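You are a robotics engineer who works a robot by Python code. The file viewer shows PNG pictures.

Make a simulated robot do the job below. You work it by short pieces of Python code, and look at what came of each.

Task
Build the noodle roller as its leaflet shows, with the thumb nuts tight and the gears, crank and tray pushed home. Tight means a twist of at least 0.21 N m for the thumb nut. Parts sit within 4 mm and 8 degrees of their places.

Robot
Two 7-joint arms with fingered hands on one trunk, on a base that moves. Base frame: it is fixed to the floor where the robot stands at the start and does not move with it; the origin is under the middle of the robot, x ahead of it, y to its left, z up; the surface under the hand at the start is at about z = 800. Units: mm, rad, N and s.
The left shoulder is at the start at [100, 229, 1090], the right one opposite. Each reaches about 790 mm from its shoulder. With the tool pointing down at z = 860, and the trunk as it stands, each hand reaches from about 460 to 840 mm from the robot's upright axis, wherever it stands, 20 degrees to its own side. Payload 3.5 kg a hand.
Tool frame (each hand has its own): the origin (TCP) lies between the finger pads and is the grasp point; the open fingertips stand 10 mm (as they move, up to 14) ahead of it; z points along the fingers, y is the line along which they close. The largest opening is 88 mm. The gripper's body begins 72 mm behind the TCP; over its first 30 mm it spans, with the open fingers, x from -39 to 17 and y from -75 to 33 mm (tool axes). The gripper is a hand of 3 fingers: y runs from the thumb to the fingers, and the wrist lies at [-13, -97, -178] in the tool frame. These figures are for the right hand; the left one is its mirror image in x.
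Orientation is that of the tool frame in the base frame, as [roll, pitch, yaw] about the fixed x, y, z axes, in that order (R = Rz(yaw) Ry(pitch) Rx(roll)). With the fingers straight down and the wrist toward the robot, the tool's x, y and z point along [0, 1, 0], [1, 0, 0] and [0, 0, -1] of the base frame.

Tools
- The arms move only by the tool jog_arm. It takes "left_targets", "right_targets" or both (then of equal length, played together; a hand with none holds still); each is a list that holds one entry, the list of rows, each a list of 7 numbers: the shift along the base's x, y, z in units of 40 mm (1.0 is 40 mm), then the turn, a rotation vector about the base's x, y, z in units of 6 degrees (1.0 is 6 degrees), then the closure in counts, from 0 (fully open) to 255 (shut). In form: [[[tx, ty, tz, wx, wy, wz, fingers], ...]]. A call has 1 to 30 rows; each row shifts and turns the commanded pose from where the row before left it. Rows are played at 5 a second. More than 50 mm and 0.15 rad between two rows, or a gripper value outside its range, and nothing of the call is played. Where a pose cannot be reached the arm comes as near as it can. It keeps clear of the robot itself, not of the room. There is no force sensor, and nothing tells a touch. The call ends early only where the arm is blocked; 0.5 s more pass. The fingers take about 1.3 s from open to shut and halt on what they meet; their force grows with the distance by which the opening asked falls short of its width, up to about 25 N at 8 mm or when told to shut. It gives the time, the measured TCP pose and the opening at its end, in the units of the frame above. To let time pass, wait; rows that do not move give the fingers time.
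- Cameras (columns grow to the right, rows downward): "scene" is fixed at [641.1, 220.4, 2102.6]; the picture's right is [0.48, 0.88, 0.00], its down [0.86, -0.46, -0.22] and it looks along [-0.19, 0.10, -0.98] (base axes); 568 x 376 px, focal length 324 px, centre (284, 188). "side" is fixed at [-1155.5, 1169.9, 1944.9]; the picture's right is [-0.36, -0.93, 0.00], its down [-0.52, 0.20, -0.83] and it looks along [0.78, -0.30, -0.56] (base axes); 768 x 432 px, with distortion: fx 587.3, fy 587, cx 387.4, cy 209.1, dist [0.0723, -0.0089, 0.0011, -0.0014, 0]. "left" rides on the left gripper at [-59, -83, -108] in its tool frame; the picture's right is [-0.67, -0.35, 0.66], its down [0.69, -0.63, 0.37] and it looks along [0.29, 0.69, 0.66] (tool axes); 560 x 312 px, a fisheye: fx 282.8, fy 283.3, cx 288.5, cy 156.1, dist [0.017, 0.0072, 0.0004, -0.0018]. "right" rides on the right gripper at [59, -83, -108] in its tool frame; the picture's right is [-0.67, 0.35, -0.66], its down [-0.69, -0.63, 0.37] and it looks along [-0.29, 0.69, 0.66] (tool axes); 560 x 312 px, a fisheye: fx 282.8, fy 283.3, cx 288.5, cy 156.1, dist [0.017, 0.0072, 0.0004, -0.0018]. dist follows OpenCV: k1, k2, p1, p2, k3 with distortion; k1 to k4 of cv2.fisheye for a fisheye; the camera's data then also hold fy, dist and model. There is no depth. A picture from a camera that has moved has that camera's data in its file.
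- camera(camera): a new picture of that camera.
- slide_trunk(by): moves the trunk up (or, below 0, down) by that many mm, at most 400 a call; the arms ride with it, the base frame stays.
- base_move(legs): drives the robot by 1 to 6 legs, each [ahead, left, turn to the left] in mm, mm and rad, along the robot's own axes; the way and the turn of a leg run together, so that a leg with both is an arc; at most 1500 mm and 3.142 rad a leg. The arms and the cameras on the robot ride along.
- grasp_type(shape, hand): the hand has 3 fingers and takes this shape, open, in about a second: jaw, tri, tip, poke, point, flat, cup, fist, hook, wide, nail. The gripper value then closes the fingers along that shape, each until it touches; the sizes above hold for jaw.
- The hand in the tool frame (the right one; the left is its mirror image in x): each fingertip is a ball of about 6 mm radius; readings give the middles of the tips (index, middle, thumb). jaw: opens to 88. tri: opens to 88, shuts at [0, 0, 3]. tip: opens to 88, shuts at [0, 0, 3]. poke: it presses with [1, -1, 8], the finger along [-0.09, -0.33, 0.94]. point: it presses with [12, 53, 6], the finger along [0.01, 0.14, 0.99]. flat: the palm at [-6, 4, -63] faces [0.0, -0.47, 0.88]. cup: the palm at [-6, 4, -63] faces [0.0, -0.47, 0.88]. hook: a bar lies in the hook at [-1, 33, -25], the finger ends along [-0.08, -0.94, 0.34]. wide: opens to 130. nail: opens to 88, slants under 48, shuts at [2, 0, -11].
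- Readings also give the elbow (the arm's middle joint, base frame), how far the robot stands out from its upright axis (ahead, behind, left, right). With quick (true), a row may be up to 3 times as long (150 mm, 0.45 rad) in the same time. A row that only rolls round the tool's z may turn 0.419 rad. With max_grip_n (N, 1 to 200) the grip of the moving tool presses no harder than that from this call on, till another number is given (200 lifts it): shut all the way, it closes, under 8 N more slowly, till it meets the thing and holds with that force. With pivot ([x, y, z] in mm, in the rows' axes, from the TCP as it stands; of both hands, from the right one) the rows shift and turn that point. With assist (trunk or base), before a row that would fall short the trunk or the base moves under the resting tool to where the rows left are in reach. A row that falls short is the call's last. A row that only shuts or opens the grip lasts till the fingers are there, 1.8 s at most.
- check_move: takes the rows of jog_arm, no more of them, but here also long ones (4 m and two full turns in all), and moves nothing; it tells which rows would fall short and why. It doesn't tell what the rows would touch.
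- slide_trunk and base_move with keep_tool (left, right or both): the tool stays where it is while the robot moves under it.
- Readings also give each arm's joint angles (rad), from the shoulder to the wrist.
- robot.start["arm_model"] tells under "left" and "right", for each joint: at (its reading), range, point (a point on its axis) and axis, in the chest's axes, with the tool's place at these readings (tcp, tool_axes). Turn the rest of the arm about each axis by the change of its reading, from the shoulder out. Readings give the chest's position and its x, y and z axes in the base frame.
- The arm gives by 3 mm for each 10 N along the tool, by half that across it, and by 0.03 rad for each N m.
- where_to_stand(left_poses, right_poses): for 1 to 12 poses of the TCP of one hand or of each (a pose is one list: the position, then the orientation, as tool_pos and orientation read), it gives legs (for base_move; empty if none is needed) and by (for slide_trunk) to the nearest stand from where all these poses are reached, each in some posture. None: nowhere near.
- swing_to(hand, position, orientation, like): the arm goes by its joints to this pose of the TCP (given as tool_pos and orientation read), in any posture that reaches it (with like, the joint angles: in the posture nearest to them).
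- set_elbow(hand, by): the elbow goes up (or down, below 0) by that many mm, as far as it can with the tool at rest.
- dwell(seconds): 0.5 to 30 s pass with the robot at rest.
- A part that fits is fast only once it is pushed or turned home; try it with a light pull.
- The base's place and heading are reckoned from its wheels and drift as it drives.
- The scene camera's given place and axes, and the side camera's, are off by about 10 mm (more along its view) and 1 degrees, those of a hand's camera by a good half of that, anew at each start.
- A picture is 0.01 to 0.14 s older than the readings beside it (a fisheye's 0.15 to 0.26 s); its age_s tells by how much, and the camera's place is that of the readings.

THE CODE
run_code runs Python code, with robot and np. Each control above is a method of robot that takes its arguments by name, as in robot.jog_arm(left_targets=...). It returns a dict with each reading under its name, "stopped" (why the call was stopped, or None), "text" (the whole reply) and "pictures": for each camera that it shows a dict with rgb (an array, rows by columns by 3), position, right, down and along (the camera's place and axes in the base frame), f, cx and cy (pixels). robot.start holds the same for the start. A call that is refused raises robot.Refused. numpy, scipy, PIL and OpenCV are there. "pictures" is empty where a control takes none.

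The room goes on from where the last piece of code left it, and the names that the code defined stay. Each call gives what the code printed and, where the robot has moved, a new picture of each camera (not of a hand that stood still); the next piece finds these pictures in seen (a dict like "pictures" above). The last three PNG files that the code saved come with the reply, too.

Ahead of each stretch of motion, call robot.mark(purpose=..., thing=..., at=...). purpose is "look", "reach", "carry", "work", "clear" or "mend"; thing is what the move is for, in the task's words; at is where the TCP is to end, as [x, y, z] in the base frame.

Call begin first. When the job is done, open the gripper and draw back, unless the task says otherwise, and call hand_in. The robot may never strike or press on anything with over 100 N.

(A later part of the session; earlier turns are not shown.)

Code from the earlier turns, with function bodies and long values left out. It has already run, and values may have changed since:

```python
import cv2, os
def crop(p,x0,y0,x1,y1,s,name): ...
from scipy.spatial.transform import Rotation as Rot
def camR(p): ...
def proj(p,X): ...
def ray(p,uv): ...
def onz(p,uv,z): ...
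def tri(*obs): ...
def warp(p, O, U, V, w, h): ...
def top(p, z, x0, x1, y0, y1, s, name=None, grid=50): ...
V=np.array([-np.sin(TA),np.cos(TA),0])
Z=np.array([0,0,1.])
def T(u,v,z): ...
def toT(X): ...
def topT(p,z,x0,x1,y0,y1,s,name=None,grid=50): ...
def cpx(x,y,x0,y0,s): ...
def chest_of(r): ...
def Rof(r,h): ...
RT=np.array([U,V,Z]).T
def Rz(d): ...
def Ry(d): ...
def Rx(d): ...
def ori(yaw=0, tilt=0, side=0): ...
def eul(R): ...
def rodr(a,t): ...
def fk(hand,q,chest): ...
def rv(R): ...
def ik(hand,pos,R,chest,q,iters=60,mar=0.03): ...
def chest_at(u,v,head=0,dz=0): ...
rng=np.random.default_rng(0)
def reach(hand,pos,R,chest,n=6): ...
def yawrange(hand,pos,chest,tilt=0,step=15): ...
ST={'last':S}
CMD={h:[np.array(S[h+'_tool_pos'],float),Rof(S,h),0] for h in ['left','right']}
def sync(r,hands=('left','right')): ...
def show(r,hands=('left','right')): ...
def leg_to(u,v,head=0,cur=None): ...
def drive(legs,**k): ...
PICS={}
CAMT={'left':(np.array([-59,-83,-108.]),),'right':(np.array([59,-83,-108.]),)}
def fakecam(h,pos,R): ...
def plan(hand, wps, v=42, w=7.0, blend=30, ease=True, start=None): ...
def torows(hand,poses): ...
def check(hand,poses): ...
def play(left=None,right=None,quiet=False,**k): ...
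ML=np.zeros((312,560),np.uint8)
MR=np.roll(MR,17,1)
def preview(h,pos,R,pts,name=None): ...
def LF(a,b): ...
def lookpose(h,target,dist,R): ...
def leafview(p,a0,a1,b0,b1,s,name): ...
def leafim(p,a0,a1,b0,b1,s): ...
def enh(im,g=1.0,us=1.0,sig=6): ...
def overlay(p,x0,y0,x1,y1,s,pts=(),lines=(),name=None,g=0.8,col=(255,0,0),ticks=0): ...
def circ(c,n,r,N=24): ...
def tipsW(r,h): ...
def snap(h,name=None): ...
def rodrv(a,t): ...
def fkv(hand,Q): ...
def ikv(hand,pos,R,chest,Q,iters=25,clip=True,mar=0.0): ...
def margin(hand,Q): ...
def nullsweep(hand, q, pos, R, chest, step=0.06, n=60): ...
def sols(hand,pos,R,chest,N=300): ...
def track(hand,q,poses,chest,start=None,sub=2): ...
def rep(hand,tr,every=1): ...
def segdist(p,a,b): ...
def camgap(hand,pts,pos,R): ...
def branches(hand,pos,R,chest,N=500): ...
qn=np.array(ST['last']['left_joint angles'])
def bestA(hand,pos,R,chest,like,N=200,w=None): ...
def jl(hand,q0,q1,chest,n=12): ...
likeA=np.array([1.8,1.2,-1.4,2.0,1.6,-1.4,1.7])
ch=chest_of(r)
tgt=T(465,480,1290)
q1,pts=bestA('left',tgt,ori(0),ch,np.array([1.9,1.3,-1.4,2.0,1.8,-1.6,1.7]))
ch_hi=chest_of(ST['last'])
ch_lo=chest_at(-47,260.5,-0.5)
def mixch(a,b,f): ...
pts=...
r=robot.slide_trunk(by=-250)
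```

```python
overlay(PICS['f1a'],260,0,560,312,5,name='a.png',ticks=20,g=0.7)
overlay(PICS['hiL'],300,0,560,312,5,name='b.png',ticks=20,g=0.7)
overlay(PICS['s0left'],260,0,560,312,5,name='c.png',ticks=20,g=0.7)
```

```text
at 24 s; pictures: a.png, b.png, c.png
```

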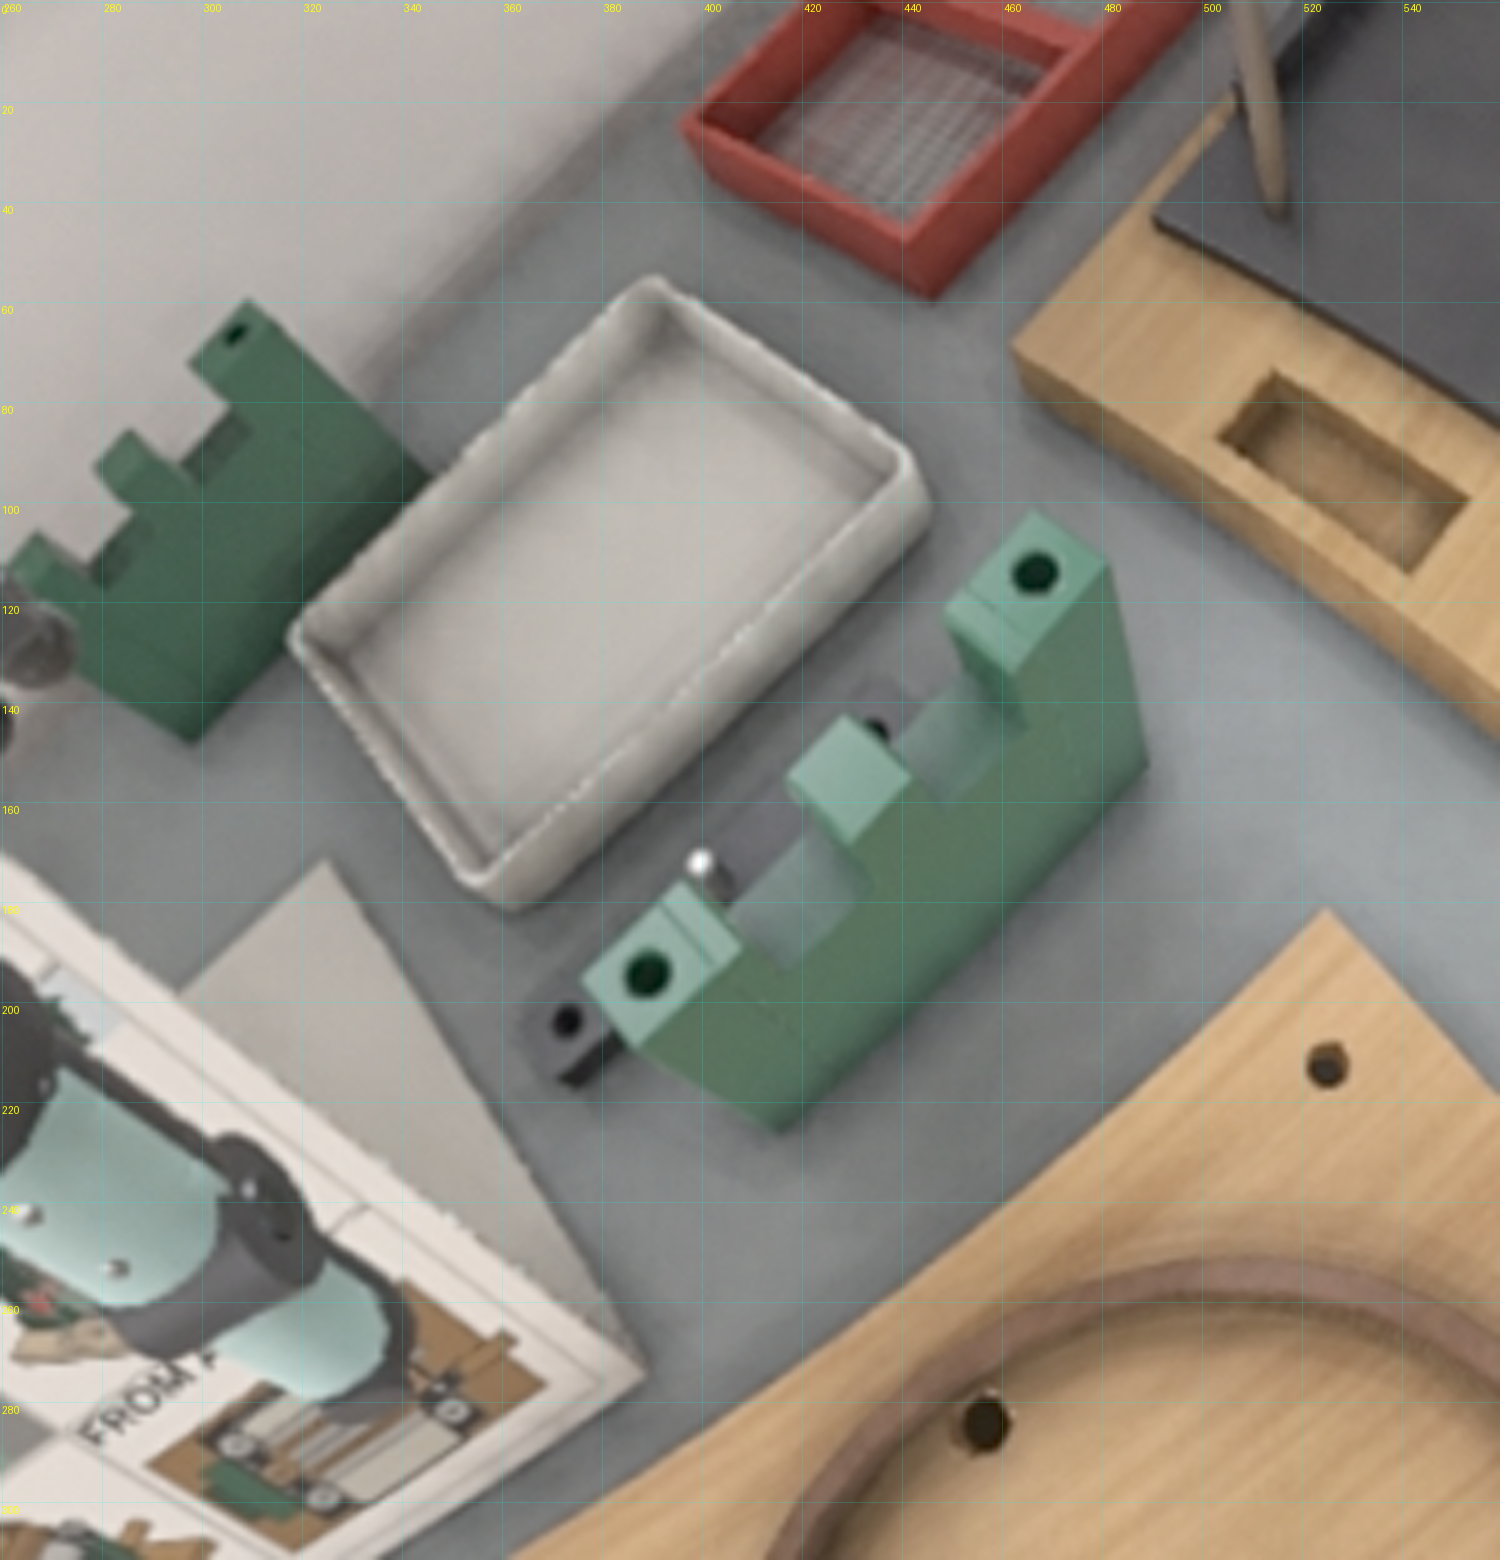

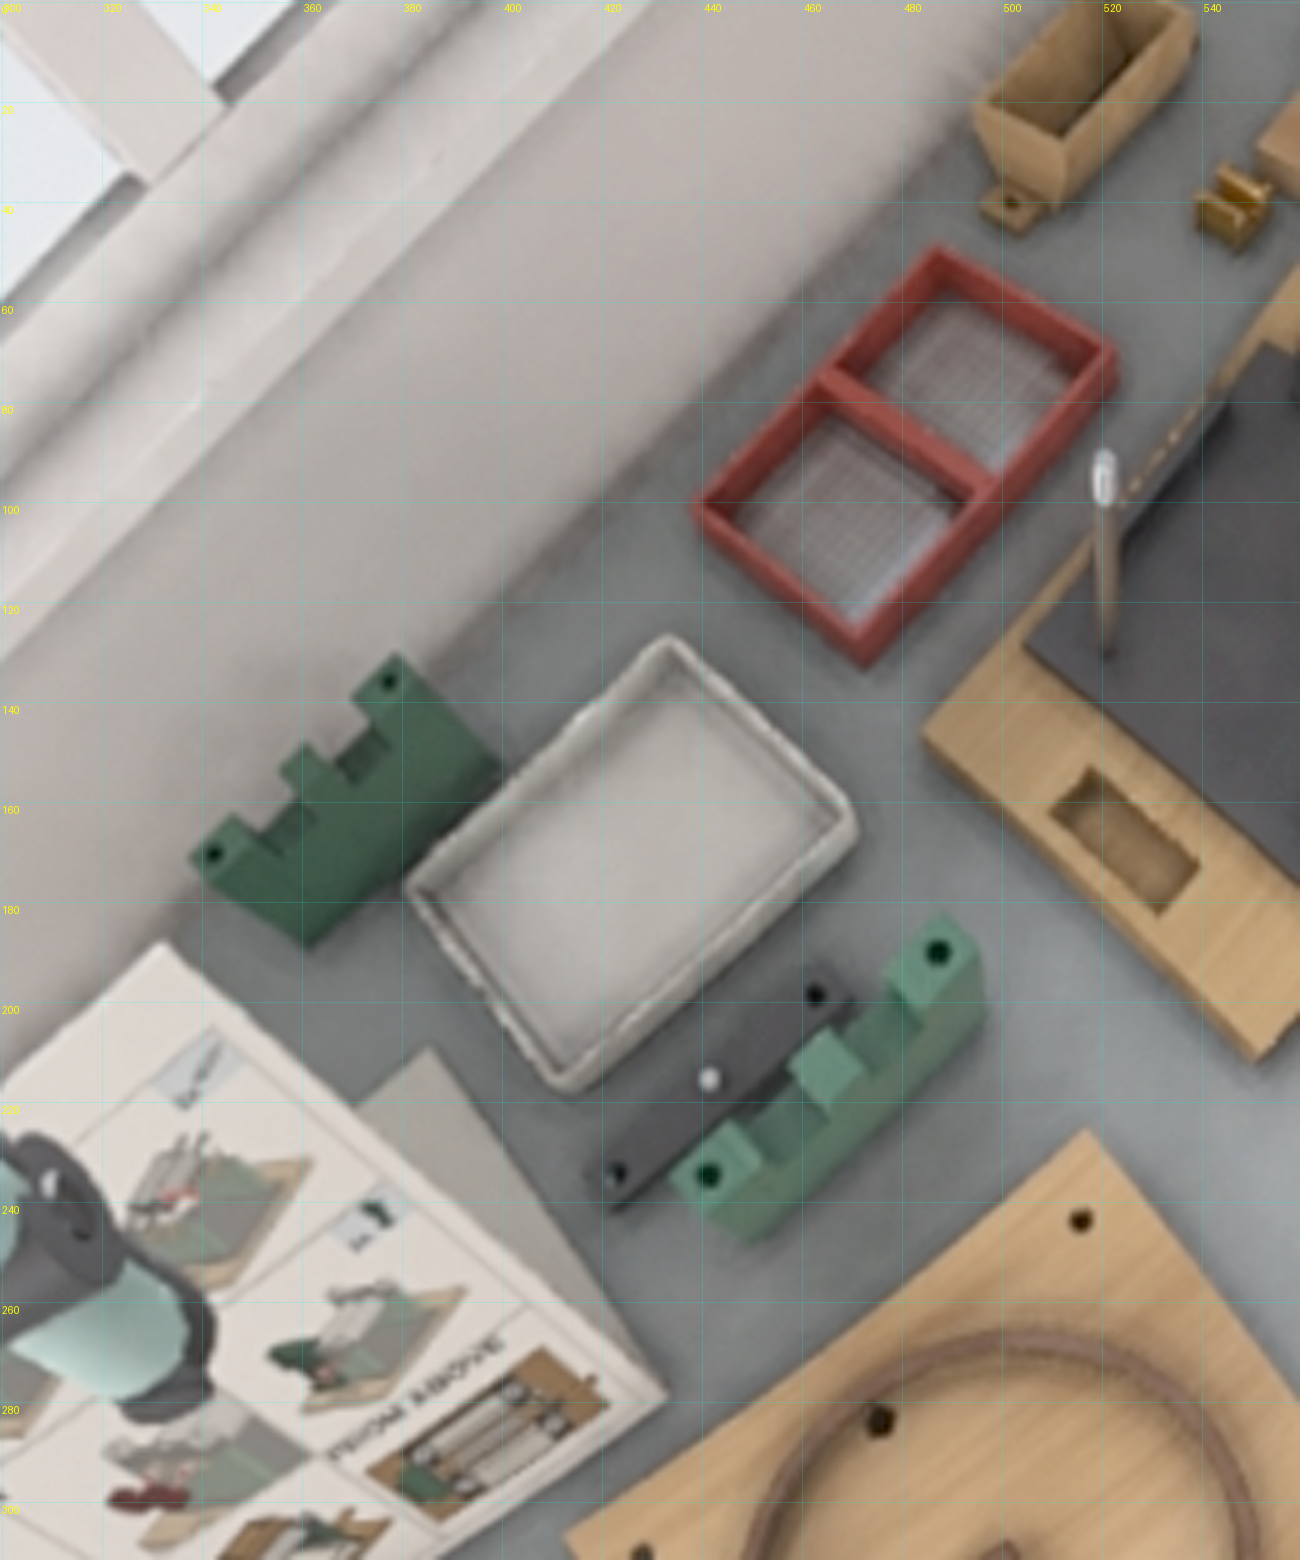

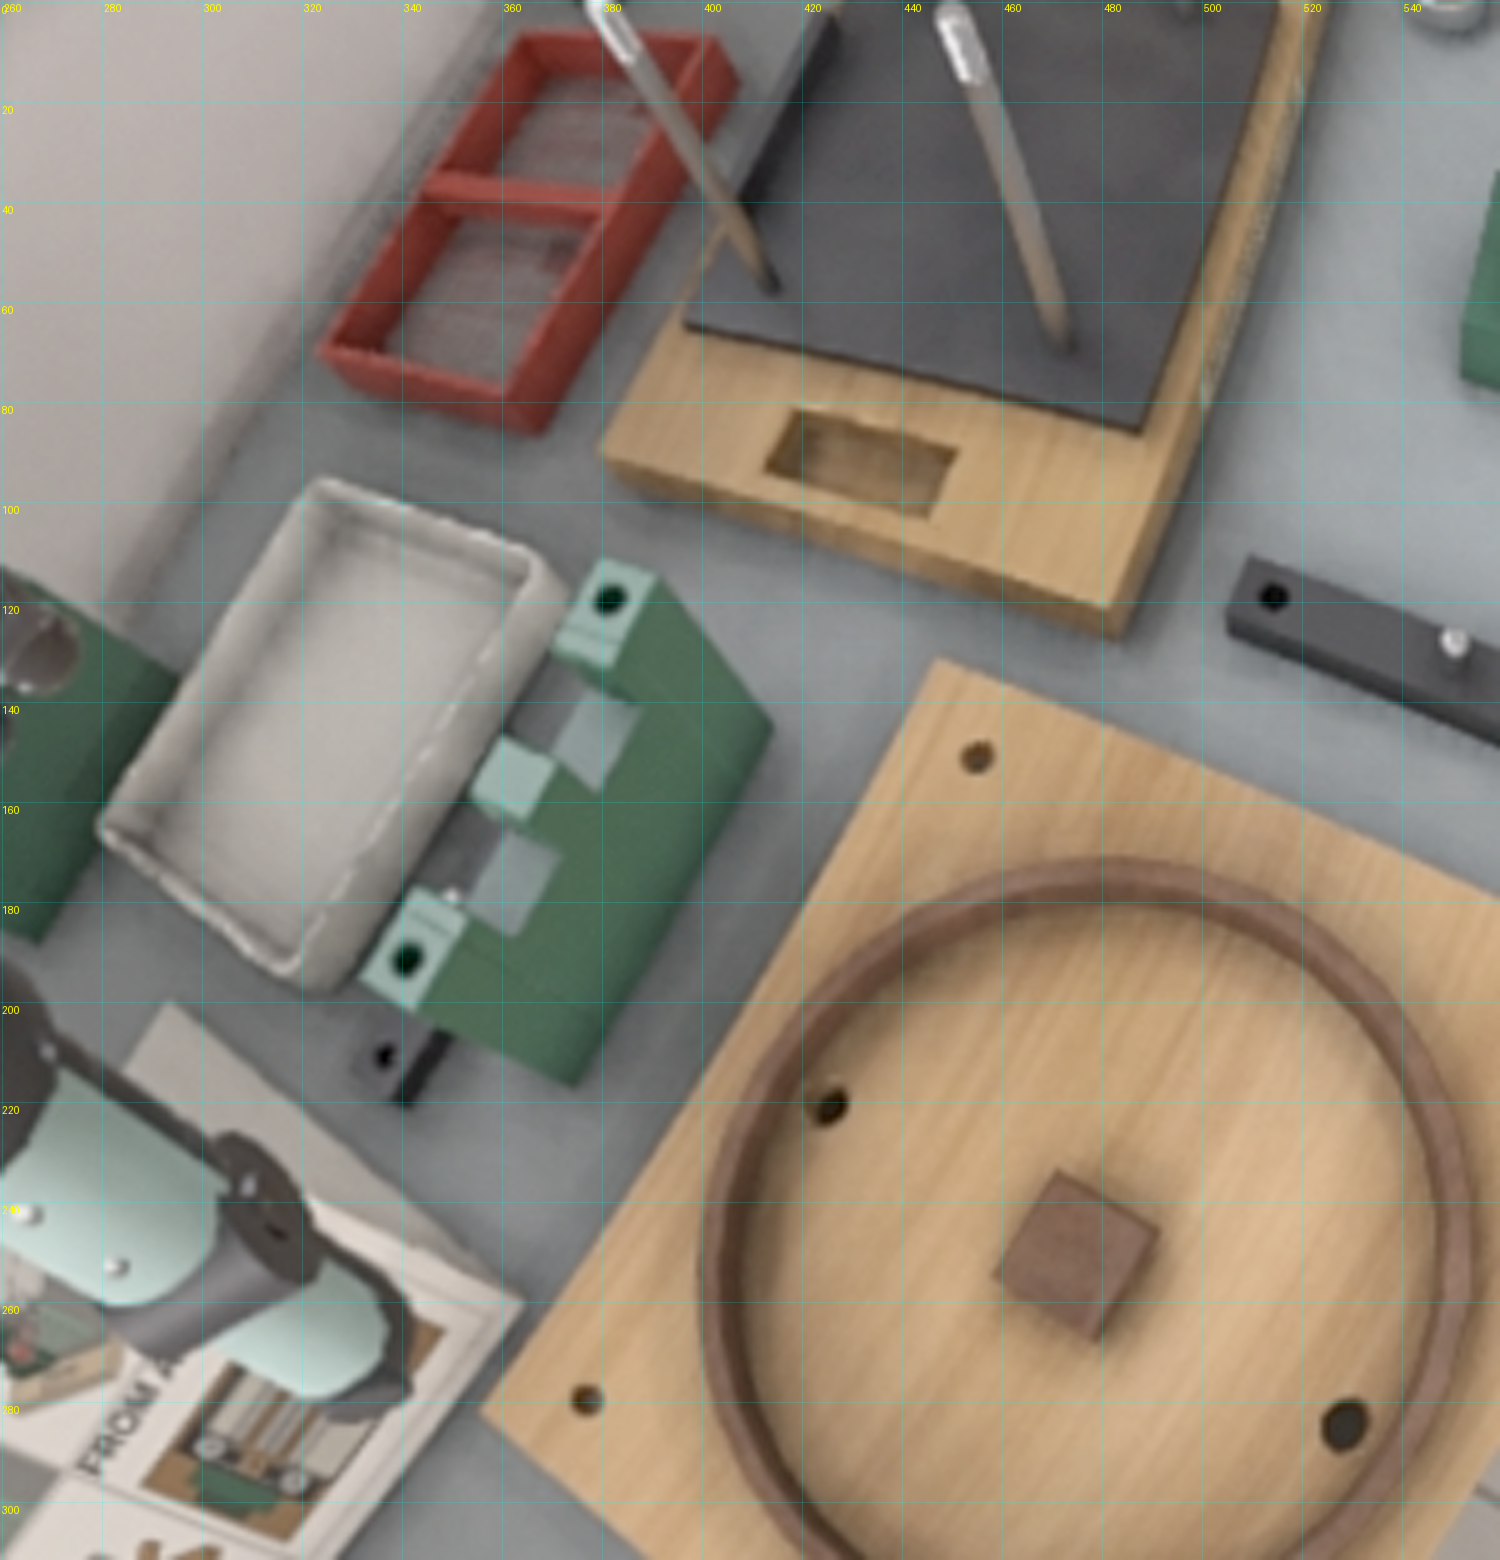

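```python
overlay(PICS['r1'],0,0,320,312,5,name='a.png',ticks=20,g=0.7)
overlay(PICS['hiR'],0,0,300,312,5,name='b.png',ticks=20,g=0.7)
overlay(PICS['s1left'],200,0,560,220,5,name='c.png',ticks=20,g=0.7)
```

```text
at 24 s; pictures: a.png, b.png, c.png
```

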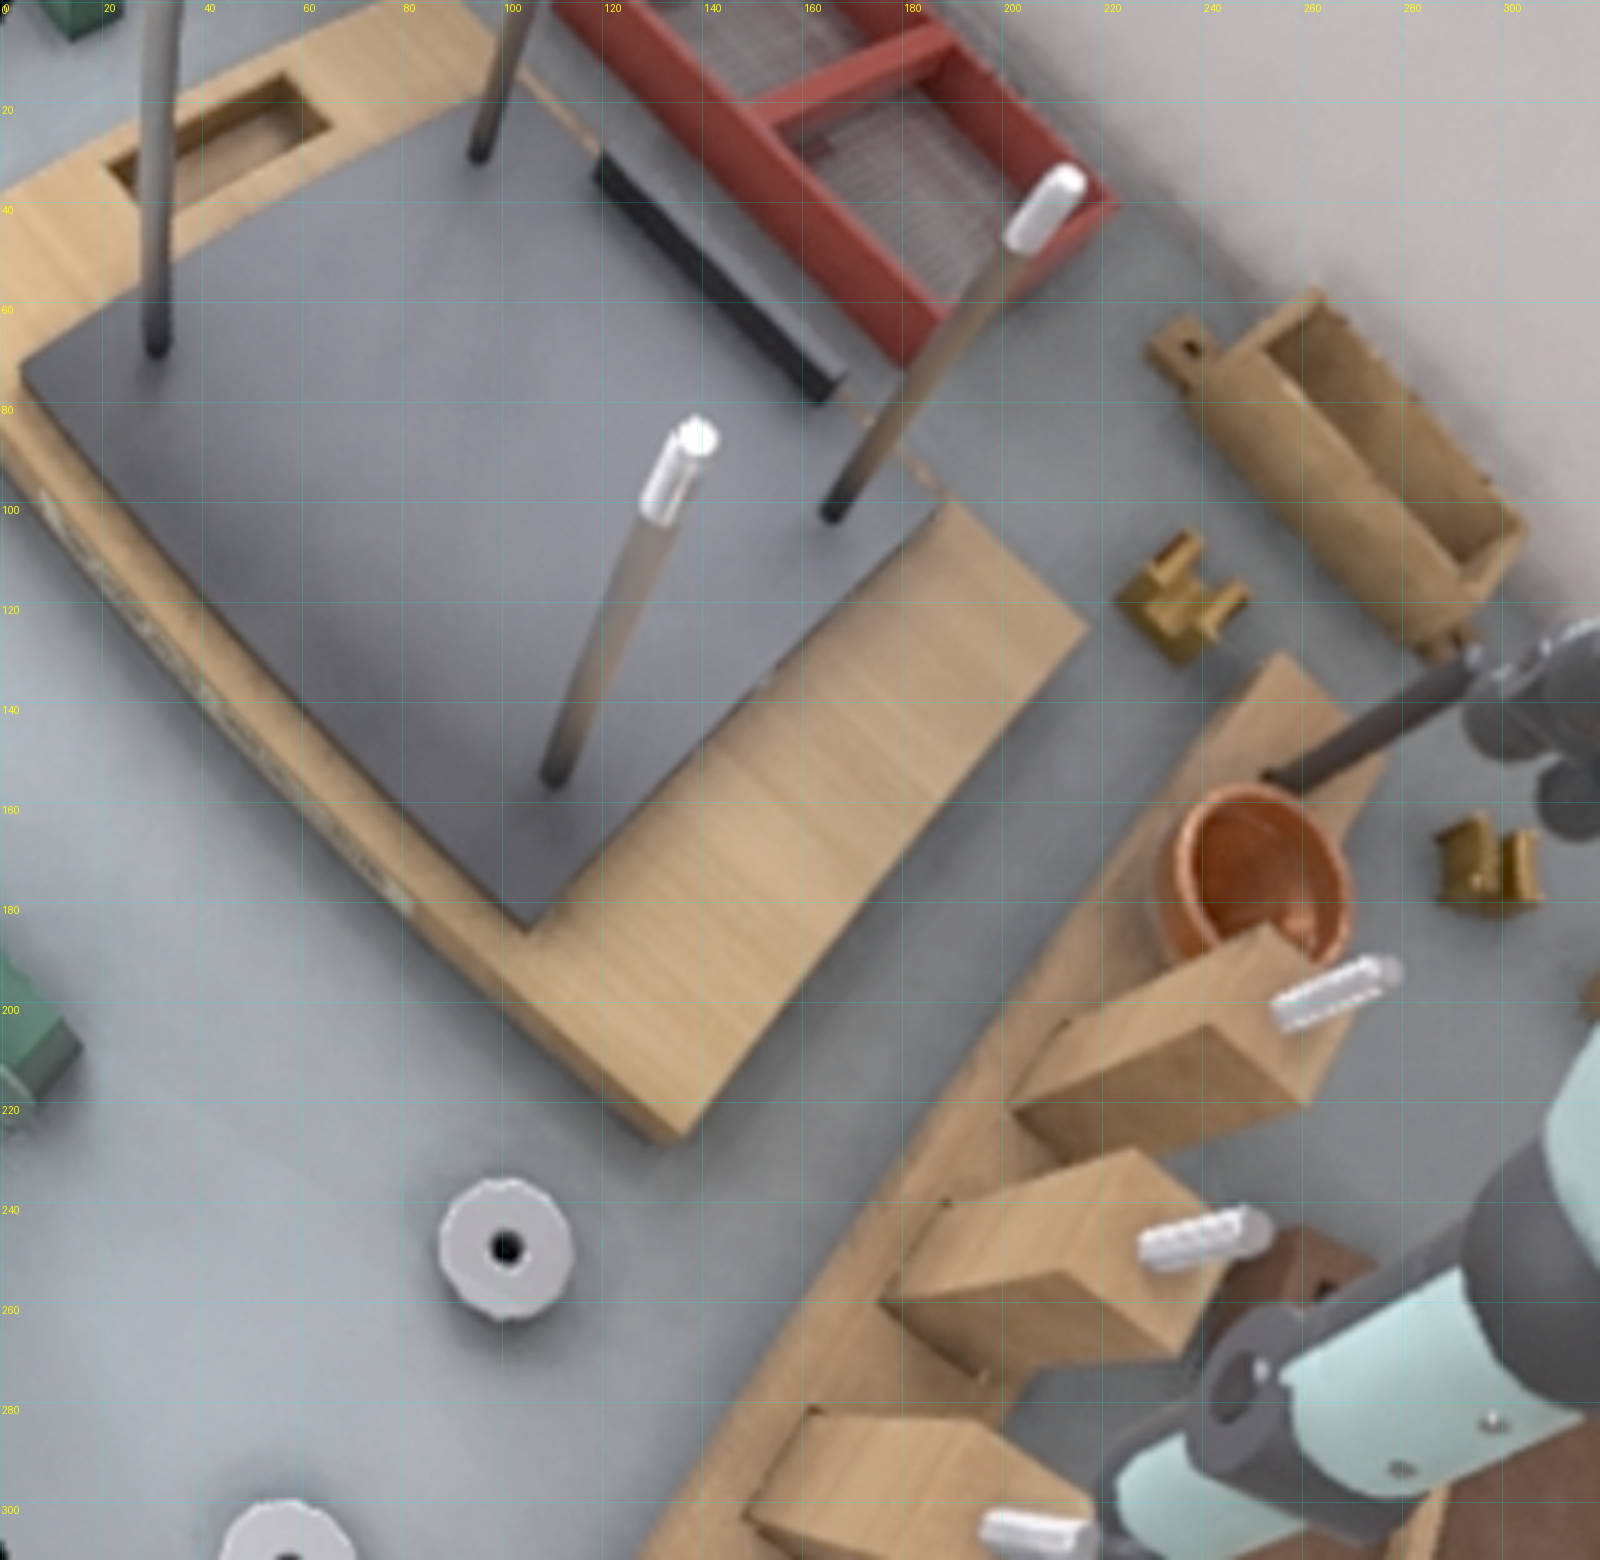

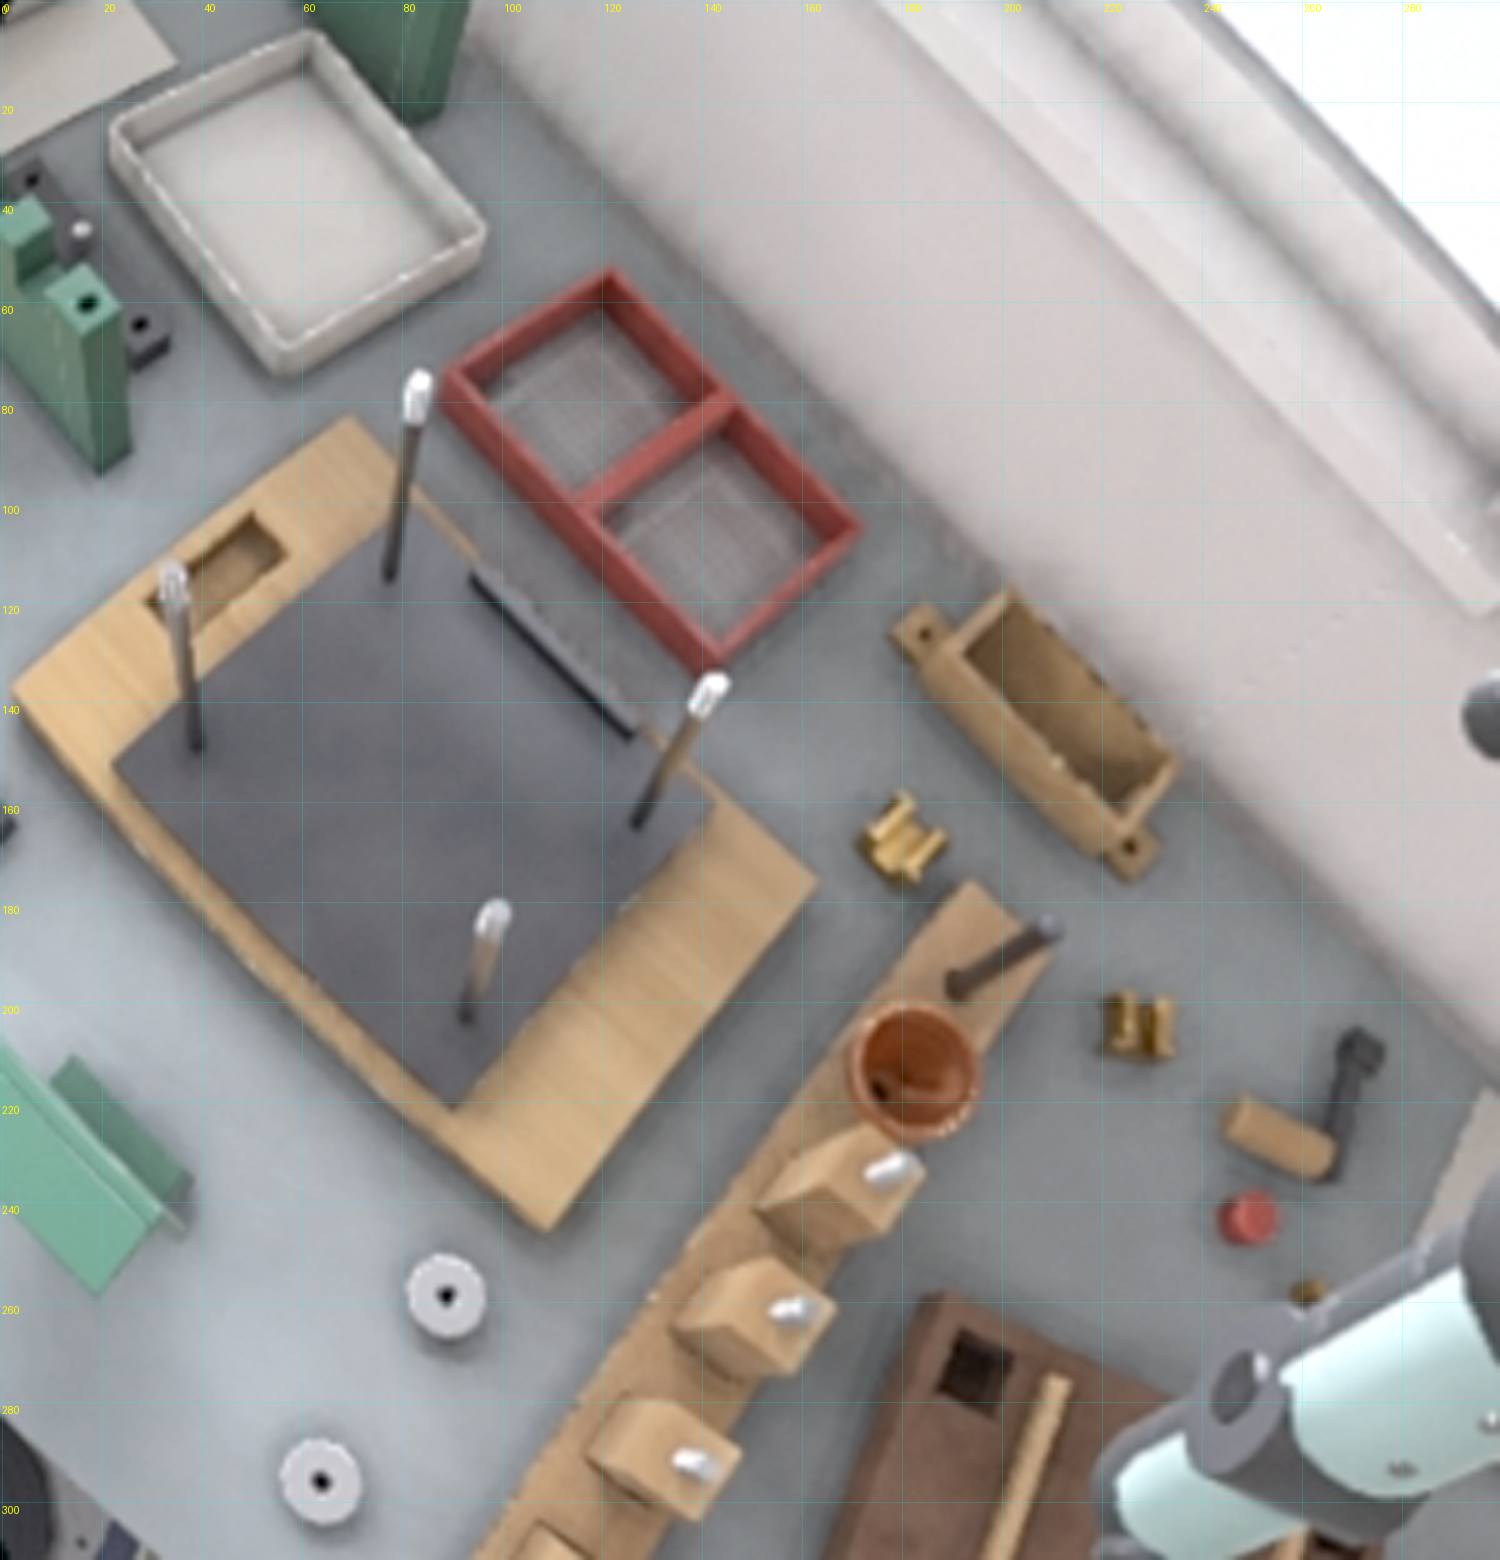

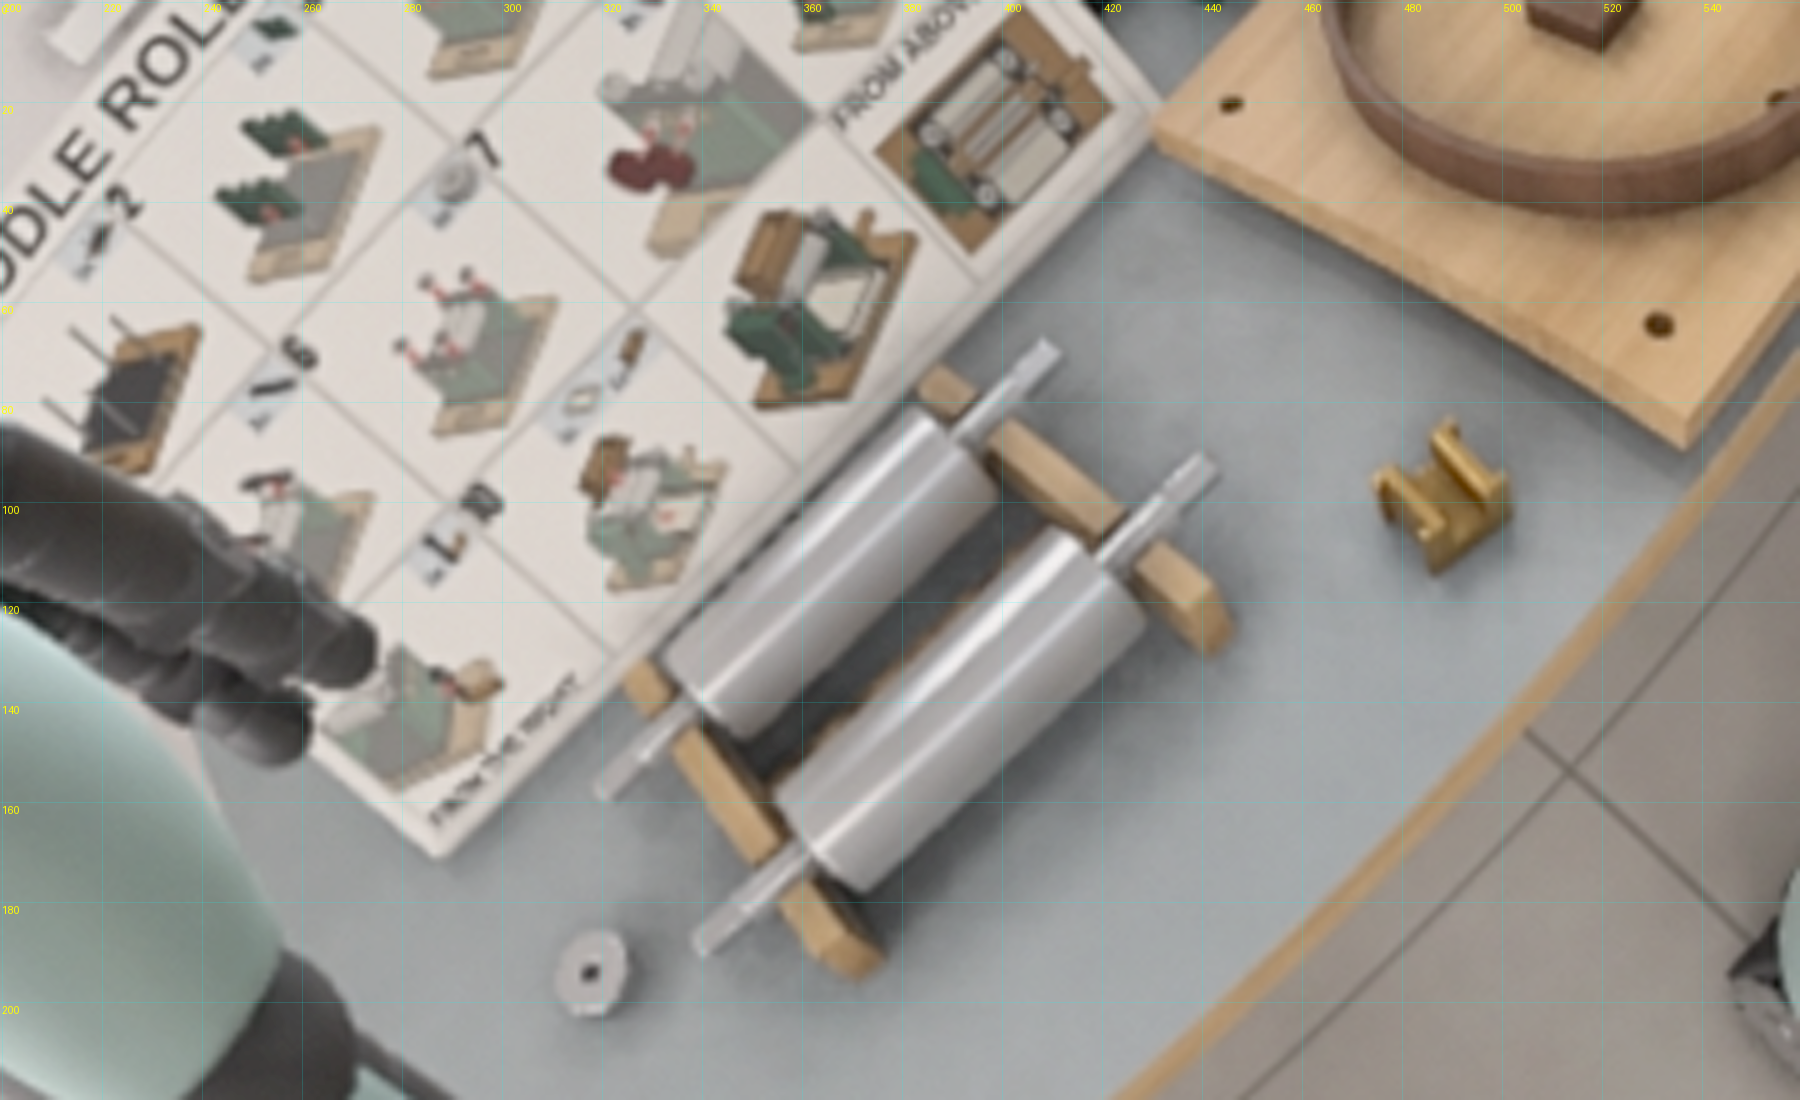

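```python
from scipy.sparse import lil_matrix
OBS={}
def add(pic,x0,y0,s,sig=0.5,**k):
    for n,(x,y) in k.items(): OBS[(pic,n)]=(np.array(cpx(x,y,x0,y0,s)),sig)
add('f1a',260,0,5,wBL=(1012,343),kBL=(1215,436),kBR=(1273,369),kFR=(1472,498),kFL=(1409,574),pBL=(1152,212),f1R=(1035,572),f1L=(647,973),tBR=(846,714),tFR=(910,777),tFL=(851,843),tBL=(787,775),f2R=(235,334),c2L=(568,1021),c2P=(700,861),lfoot=(327,858),lBR=(650,1377),svBL=(678,124),mBR=(1328,1065),mIn=(986,1425),mcBR=(1327,906),f1bR=(1150,766),f1bL=(779,1137))
add('hiL',300,0,5,wBL=(922,733),wFL=(1256,1057),kBL=(1049,812),kBR=(1091,765),kFR=(1200,864),kFL=(1159,915),pBL=(1022,641),f1R=(938,952),f1L=(709,1175),f2R=(389,682),f2L=(214,854),c2L=(618,1172),c2R=(815,994),c2P=(710,1079),lfoot=(429,1046),lBR=(669,1396),svBL=(691,505),svBR=(937,245),mBR=(1081,1221),mIn=(880,1422),mcBR=(1087,1127),rBL=(1104,459),hL=(1011,203))
add('s0left',260,0,5,wBL=(597,451),wFL=(1113,609),kBL=(763,470),kBR=(793,408),kFR=(960,450),kFL=(928,518),pBL=(684,321),pFL=(1139,428),f1R=(610,599),f1L=(407,959),tBR=(503,735),tFR=(557,760),tFL=(523,821),tBL=(469,794),c2L=(385,1056),lfoot=(169,1000),lBR=(526,1302),svBL=(317,351),svBR=(521,33),m0BL=(586,1400),m0cBL=(481,1410),rFL=(951,12),f1bR=(776,727),f1bL=(574,1089))
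add('s1left',200,0,5,m0BL=(1231,104),m0cBL=(1151,127))
add('r1',0,0,5,kBL=(287,71),kBR=(334,126),kFL=(103,163),pFL=(22,367),wBR=(1090,626),wFR=(686,1135),rFR=(697,436),rBR=(1069,180),n1=(507,1248),hL=(1192,347),svBR=(1120,203))
add('hiR',0,0,5,wFL=(11,690),wBL=(351,414),wBR=(820,880),wFR=(548,1232),kBL=(252,511),kBR=(289,553),kFL=(143,600),pFL=(112,764),f1R=(87,303),c2R=(140,324),c2L=(32,180),c2P=(82,230),lfoot=(178,63),rBL=(421,381),rFL=(173,574),rFR=(496,913),rBR=(717,685),n1=(447,1295),hL=(925,635),svBL=(610,265),svBR=(864,526))
CAL={c:np.zeros(6) for c in ['left','right','scene','side']};STD={1:np.zeros(3)};LM={};PN={}
def standRT(s):
    d=STD.get(s,np.zeros(3));R=Rz(np.degrees(d[2]));c=T(490,150,0);return R,c-R@c+np.array([d[0],d[1],0])
def cal(p,name=None,world=True):
    # camera with the fitted mount; world=True: in the frame of stand 1
    if isinstance(p,str): name=p;p=PICS[p]
    c=CAL[p['cam']];M=camR(p);u_,_,vt=np.linalg.svd(M);M=u_@vt
    pos=p['position']+M.T@c[:3];M=Rot.from_rotvec(c[3:]).as_matrix()@M
    if p['cam'] in('left','right'):
        if name in PN: pos=pos+PN[name][:3];M=M@Rot.from_rotvec(PN[name][3:]).as_matrix()
        if world: R,t=standRT(p['stand']);pos=R@pos+t;M=M@R.T
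    q=dict(p);q['position']=pos;q['right'],q['down'],q['along']=M;return q
EXTRA=[]
def BA(verbose=True,pn=(0.4,0.001)):
    cnt={}
    for (p,n) in OBS: cnt.setdefault(n,[]).append(p)
    names=[n for n in cnt if len(cnt[n])>=2]
    pics=sorted({p for (p,n) in OBS if n in names})
    for n in names:
        if n not in LM: LM[n]=tri(*[(cal(p),OBS[(p,n)][0]) for p in cnt[n]])[0]
    stands=sorted({PICS[p]['stand'] for p in pics if PICS[p]['cam'] in('left','right')}-{1})
    hp=[p for p in pics if PICS[p]['cam'] in('left','right')]
    blocks=[(CAL,c,6) for c in CAL]+[(STD,s,3) for s in stands]+[(PN,p,6) for p in hp]+[(LM,n,3) for n in names]
    for d,k,n in blocks: d.setdefault(k,np.zeros(n))
    off={};o=0
    for d,k,n in blocks: off[(id(d),k)]=o;o+=n
    byp={p:[n for n in names if (p,n) in OBS] for p in pics}
    UVs={p:np.array([OBS[(p,n)][0] for n in byp[p]]) for p in pics};SG={p:np.array([OBS[(p,n)][1] for n in byp[p]]) for p in pics}
    def rp(p): return ((proj(cal(p),[LM[n] for n in byp[p]])-UVs[p])/SG[p][:,None]).ravel()
    def extra(): return np.concatenate([f() for f in EXTRA]+[np.zeros(0)])
    prior=np.zeros(o)
    for d,k,n in blocks:
        i=off[(id(d),k)]
        if d is CAL: prior[i:i+6]=1/np.array([6]*3+[0.01]*3 if k in('left','right') else [15]*3+[0.02]*3)
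        if d is STD: prior[i:i+3]=1/np.array([30,30,0.05])
        if d is PN: prior[i:i+6]=1/np.array([pn[0]]*3+[pn[1]]*3)
    for it in range(8):
        x=np.concatenate([d[k] for d,k,n in blocks]);H=np.diag(prior**2)+1e-6*np.eye(o);g=-prior**2*x;chi=0;nn=0
        for p in pics:
            r0=rp(p);e=np.hypot(r0[::2],r0[1::2]);w=np.repeat(1/np.sqrt(1+(e/2.5)**2),2);cols=[];Js=[]
            bl=[(CAL,PICS[p]['cam'],6)]+([(PN,p,6)] if p in hp else [])+([(STD,PICS[p]['stand'],3)] if p in hp and PICS[p]['stand']!=1 else [])
            for d,k,n in bl:
                for j in range(n):
                    h=1e-3 if (j<3 and n==6) or (n==3 and j<2) else 1e-6
                    d[k][j]+=h;Js.append((rp(p)-r0)/h);d[k][j]-=h;cols.append(off[(id(d),k)]+j)
            cp_=cal(p);X=np.array([LM[n] for n in byp[p]]);b=proj(cp_,X)
            D=[(proj(cp_,X+1e-3*np.eye(3)[j])-b)/1e-3/SG[p][:,None] for j in range(3)]
            for i,n in enumerate(byp[p]):
                for j in range(3):
                    c=np.zeros(len(r0));c[2*i:2*i+2]=D[j][i];Js.append(c);cols.append(off[(id(LM),n)]+j)
            J=np.array(Js).T*w[:,None];H[np.ix_(cols,cols)]+=J.T@J;g[cols]-=J.T@(r0*w);chi+=(r0**2*w*w).sum();nn+=len(r0)
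        if EXTRA:
            r0=extra();J=np.zeros((len(r0),o))
            for d,k,n in blocks:
                if d is PN or (d is LM and k.startswith('_')): continue
                for j in range(n):
                    h=1e-3 if d is LM or (j<3 and n==6) or (n==3 and j<2) else 1e-6
                    d[k][j]+=h;J[:,off[(id(d),k)]+j]=(extra()-r0)/h;d[k][j]-=h
            H+=J.T@J;g-=J.T@r0
        dx=np.linalg.solve(H,g)
        for d,k,n in blocks: d[k]=d[k]+dx[off[(id(d),k)]:][:n]
        if np.abs(dx).max()<0.02: break
    C=np.linalg.inv(H);sd_=np.sqrt(np.diag(C))
    if verbose:
        print('chi2/n',round(chi/nn,2),nn)
        for c in CAL:
            i=off[(id(CAL),c)]
            if c in('left','right'):
                Mt=CAMT[c][1].T;print(c,'dt(tool)',(Mt@CAL[c][:3]).round(1),'+-',np.sqrt(np.diag(Mt@C[i:i+3,i:i+3]@Mt.T)).round(1),'dr',np.degrees(CAL[c][3:]).round(2),'+-',np.degrees(sd_[i+3:i+6]).round(2))
            else: print(c,CAL[c][:3].round(1),np.degrees(CAL[c][3:]).round(2))
        for s in stands: print('stand',s,toT([*STD[s][:2],0])[:2].round(1),np.degrees(STD[s][2]).round(2),'+-',sd_[off[(id(STD),s)]:][:2].round(1))
        for p in pics:
            r0=rp(p).reshape(-1,2)*SG[p][:,None];e=np.hypot(*r0.T)
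            bad=[(n,r0[i].round(1).tolist()) for i,n in enumerate(byp[p]) if e[i]>3*SG[p][i]]
            if verbose>1 or bad: print(p,len(e),'rms',np.sqrt((e**2).mean()).round(2),bad[:6],'' if p not in PN else (PN[p][:3].round(1),np.degrees(PN[p][3:]).round(2)))
def lms(*ns):
    for n in ns or [k for k in LM if not k.startswith('_')]: print(n,toT(LM[n]).round(1))
BA(2);lms()
```

```text
chi2/n 0.18 206
left dt(tool) [ 4.9 -7.   2. ] +- [4.5 4.3 4.4] dr [-1.02 -0.47  0.14] +- [0.2  0.16 0.14]
right dt(tool) [-4.8  7.4 -2.7] +- [4.5 4.4 4.4] dr [ 0.53 -0.47 -0.13] +- [0.23 0.2  0.19]
scene [0. 0. 0.] [0. 0. 0.]
side [0. 0. 0.] [0. 0. 0.]
stand 0 [0.3 1.3] -0.54 +- [1.9 1.7]
f1a 23 rms 0.34 [] (array([-0.5, -0. ,  0.3]), array([ 0.01, -0.05,  0.04]))
hiL 22 rms 0.41 [] (array([0.5, 0.1, 0.1]), array([ 0.01,  0.12, -0.04]))
hiR 21 rms 0.22 [] (array([-0.2,  0. , -0.1]), array([ 0.01, -0.04, -0.01]))
r1 11 rms 0.26 [] (array([ 0.2, -0.1,  0.1]), array([-0.  ,  0.04,  0.02]))
s0left 24 rms 0.36 [] (array([-0. ,  0. , -0.4]), array([-0.03, -0.05,  0.  ]))
s1left 2 rms 0.21 [] (array([-0., -0., -0.]), array([ 0.  , -0.01,  0.01]))
wBL [588.7 274.  832.2]
kBL [525.6 264.2 830.8]
kBR [525.9 238.3 830.1]
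kFR [465.6 236.3 827.1]
kFL [464.4 264.3 830.8]
pBL [580.4 217.4 836.1]
f1R [499.7 347.5 904.9]
f1L [498.4 454.8 902.6]
tBR [506.9 393.  906.2]
tFR [487.9 393.2 906.5]
tFL [486.3 410.1 907.9]
tBL [507.6 409.6 904.7]
f2R [746.  423.5 904.4]
c2L [545.1 488.  820.8]
c2P [544.9 434.5 835.7]
lfoot [651.4 521.3 808.9]
lBR [460.5 525.2 807.7]
svBL [743.7 262.6 838. ]
mBR [404.6 365.3 847.5]
mIn [399.6 464.5 818.1]
mcBR [428.2 341.  841.1]
f1bR [490.8 335.6 805.7]
f1bL [488.7 464.7 804.7]
wFL [399.7 272.9 828.8]
c2R [544.5 380.9 821.6]
svBR [742.4  73.5 836.3]
rBL [549.4 199.7 973.2]
hL [738.2  15.9 815. ]
pFL [411.1 217.6 836. ]
m0BL [414.  528.6 843.6]
m0cBL [438.3 550.  840.6]
rFL [441.9 198.1 971.1]
wBR [592.8 -25.2 830.5]
wFR [400.7 -26.9 834.7]
rFR [441.6  48.6 975.2]
rBR [550.   49.3 974. ]
n1 [359.4 -11.2 801.8]
at 24 s; pictures: none, as the robot has not moved
```

```python
def gray(im): return cv2.cvtColor(im,cv2.COLOR_RGB2GRAY).astype(np.float32)
def handmask(h):
    m=ML if h=='left' else MR
    return cv2.dilate(m,np.ones((15,15),np.uint8))
def match(pa,pb,X,e1,e2,half=14,search=10,s=2.0):
    # patch of pa around X on plane (e1,e2), found in pb; returns matched 3D point on the plane and score
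    n=int(half*s);m=int((half+search)*s)
    A=gray(warp(pa,X-(e1+e2)*n/s,e1/s,e2/s,2*n+1,2*n+1));B=gray(warp(pb,X-(e1+e2)*m/s,e1/s,e2/s,2*m+1,2*m+1))
    da=np.linalg.norm(X-pa['position'])/pa['f'];db=np.linalg.norm(X-pb['position'])/pb['f']
    sg=0.7*s*np.sqrt(abs(da*da-db*db))
    if sg>0.3:
        if da<db: A=cv2.GaussianBlur(A,(0,0),sg)
        else: B=cv2.GaussianBlur(B,(0,0),sg)
    C=cv2.matchTemplate(B,A,cv2.TM_CCOEFF_NORMED);j,i=np.unravel_index(C.argmax(),C.shape)
    if i in(0,C.shape[1]-1) or j in(0,C.shape[0]-1): return X,0
    di=(C[j,i-1]-C[j,i+1])/(2*(C[j,i-1]-2*C[j,i]+C[j,i+1]));dj=(C[j-1,i]-C[j+1,i])/(2*(C[j-1,i]-2*C[j,i]+C[j+1,i]))
    return X+e1*(i+di-(m-n))/s+e2*(j+dj-(m-n))/s,C.max()
def visible(p,X,r=0,e1=None,e2=None):
    pts=[X] if not r else [X+a*r*e1+b*r*e2 for a in(-1,0,1) for b in(-1,0,1)]
    uv=proj(p,pts);H,W=p['rgb'].shape[:2]
    if (uv<2).any() or (uv[:,0]>W-3).any() or (uv[:,1]>H-3).any(): return False
    if p['cam'] in('left','right'):
        if (np.array(pts)-p['position']@np.eye(3)).dot(p['along']).min()<0: return False
        return not handmask(p['cam'])[uv[:,1].astype(int),uv[:,0].astype(int)].any()
    return True
lO=LM['lBR'];le1=V.copy();le2=T(np.sin(np.radians(30)),0,np.cos(np.radians(30)))
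lp=['leafA','leafB','s1left','hiL','f1a','s0left']
def leafmatch():
    for k in [k for k in OBS if k[1].startswith('_L')]: del OBS[k]
    for k in [k for k in LM if k.startswith('_L')]: del LM[k]
    C={p:cal(p) for p in lp}
    for a in range(25,410,32):
        for b in range(25,290,32):
            X=lO+le1*a+le2*b;vis=[p for p in lp if visible(C[p],X,14,le1,le2)]
            if len(vis)<2: continue
            ref=vis[0];n='_L%d_%d'%(a,b)
            A=gray(warp(C[ref],X-(le1+le2)*12,le1,le2,25,25));gx,gy=np.gradient(cv2.GaussianBlur(A,(0,0),1))
            if np.linalg.eigvalsh(np.cov(gx.ravel(),gy.ravel()))[0]<8: continue
            for p in vis[1:]:
                Y,sc_=match(C[ref],C[p],X,le1,le2)
                if sc_>0.9: OBS[(ref,n)]=(proj(C[ref],X)[0],0.3);OBS[(p,n)]=(proj(C[p],Y)[0],0.3)
leafmatch();BA(2)
Lp=np.array([LM[k] for k in LM if k.startswith('_L')]);c=Lp.mean(0);nrm=np.linalg.svd(Lp-c)[2][2];print(len(Lp),toT(nrm),((Lp-c)@nrm).std())
overlay(PICS['leafA'],230,105,290,165,14,name='a.png',ticks=5);overlay(PICS['hiR'],280,120,340,180,14,name='b.png',ticks=5)
```

```text
chi2/n 0.11 508
left dt(tool) [  0.2 -13.7   4.7] +- [4.1 1.4 2.1] dr [-0.53 -0.37 -0.12] +- [0.08 0.13 0.08]
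right dt(tool) [-4.9  1.2  1.2] +- [4.2 2.2 2.7] dr [ 0.62 -0.27 -0.09] +- [0.21 0.19 0.16]
scene [0. 0. 0.] [0. 0. 0.]
side [0. 0. 0.] [0. 0. 0.]
stand 0 [ 1.4 -2. ] -0.5 +- [1.7 1. ]
f1a 41 rms 0.26 [] (array([-0.7,  0.1,  1.1]), array([-0.08, -0.06,  0.07]))
hiL 42 rms 0.33 [] (array([ 1. , -0.1, -0.4]), array([ 0.08,  0.21, -0.04]))
hiR 21 rms 0.21 [] (array([-0.1, -0. , -0.1]), array([ 0.02, -0.02, -0.  ]))
leafA 22 rms 0.08 [] (array([-0.2, -0.4, -0.1]), array([ 0.02, -0.02,  0.02]))
leafB 35 rms 0.1 [] (array([ 0.5, -0.1,  0.3]), array([-0.04,  0.02,  0.06]))
r1 11 rms 0.23 [] (array([ 0.1, -0. ,  0.1]), array([-0.01,  0.02,  0.01]))
s0left 34 rms 0.27 [] (array([ 0. , -0. , -0.4]), array([-0.03, -0.05,  0.  ]))
s1left 48 rms 0.13 [] (array([-0.6,  0.5, -0.4]), array([ 0.  , -0.11, -0.12]))
64 [-0.86866839  0.02458258  0.49478372] 1.539033260654542
at 24 s; pictures: a.png, b.png
```

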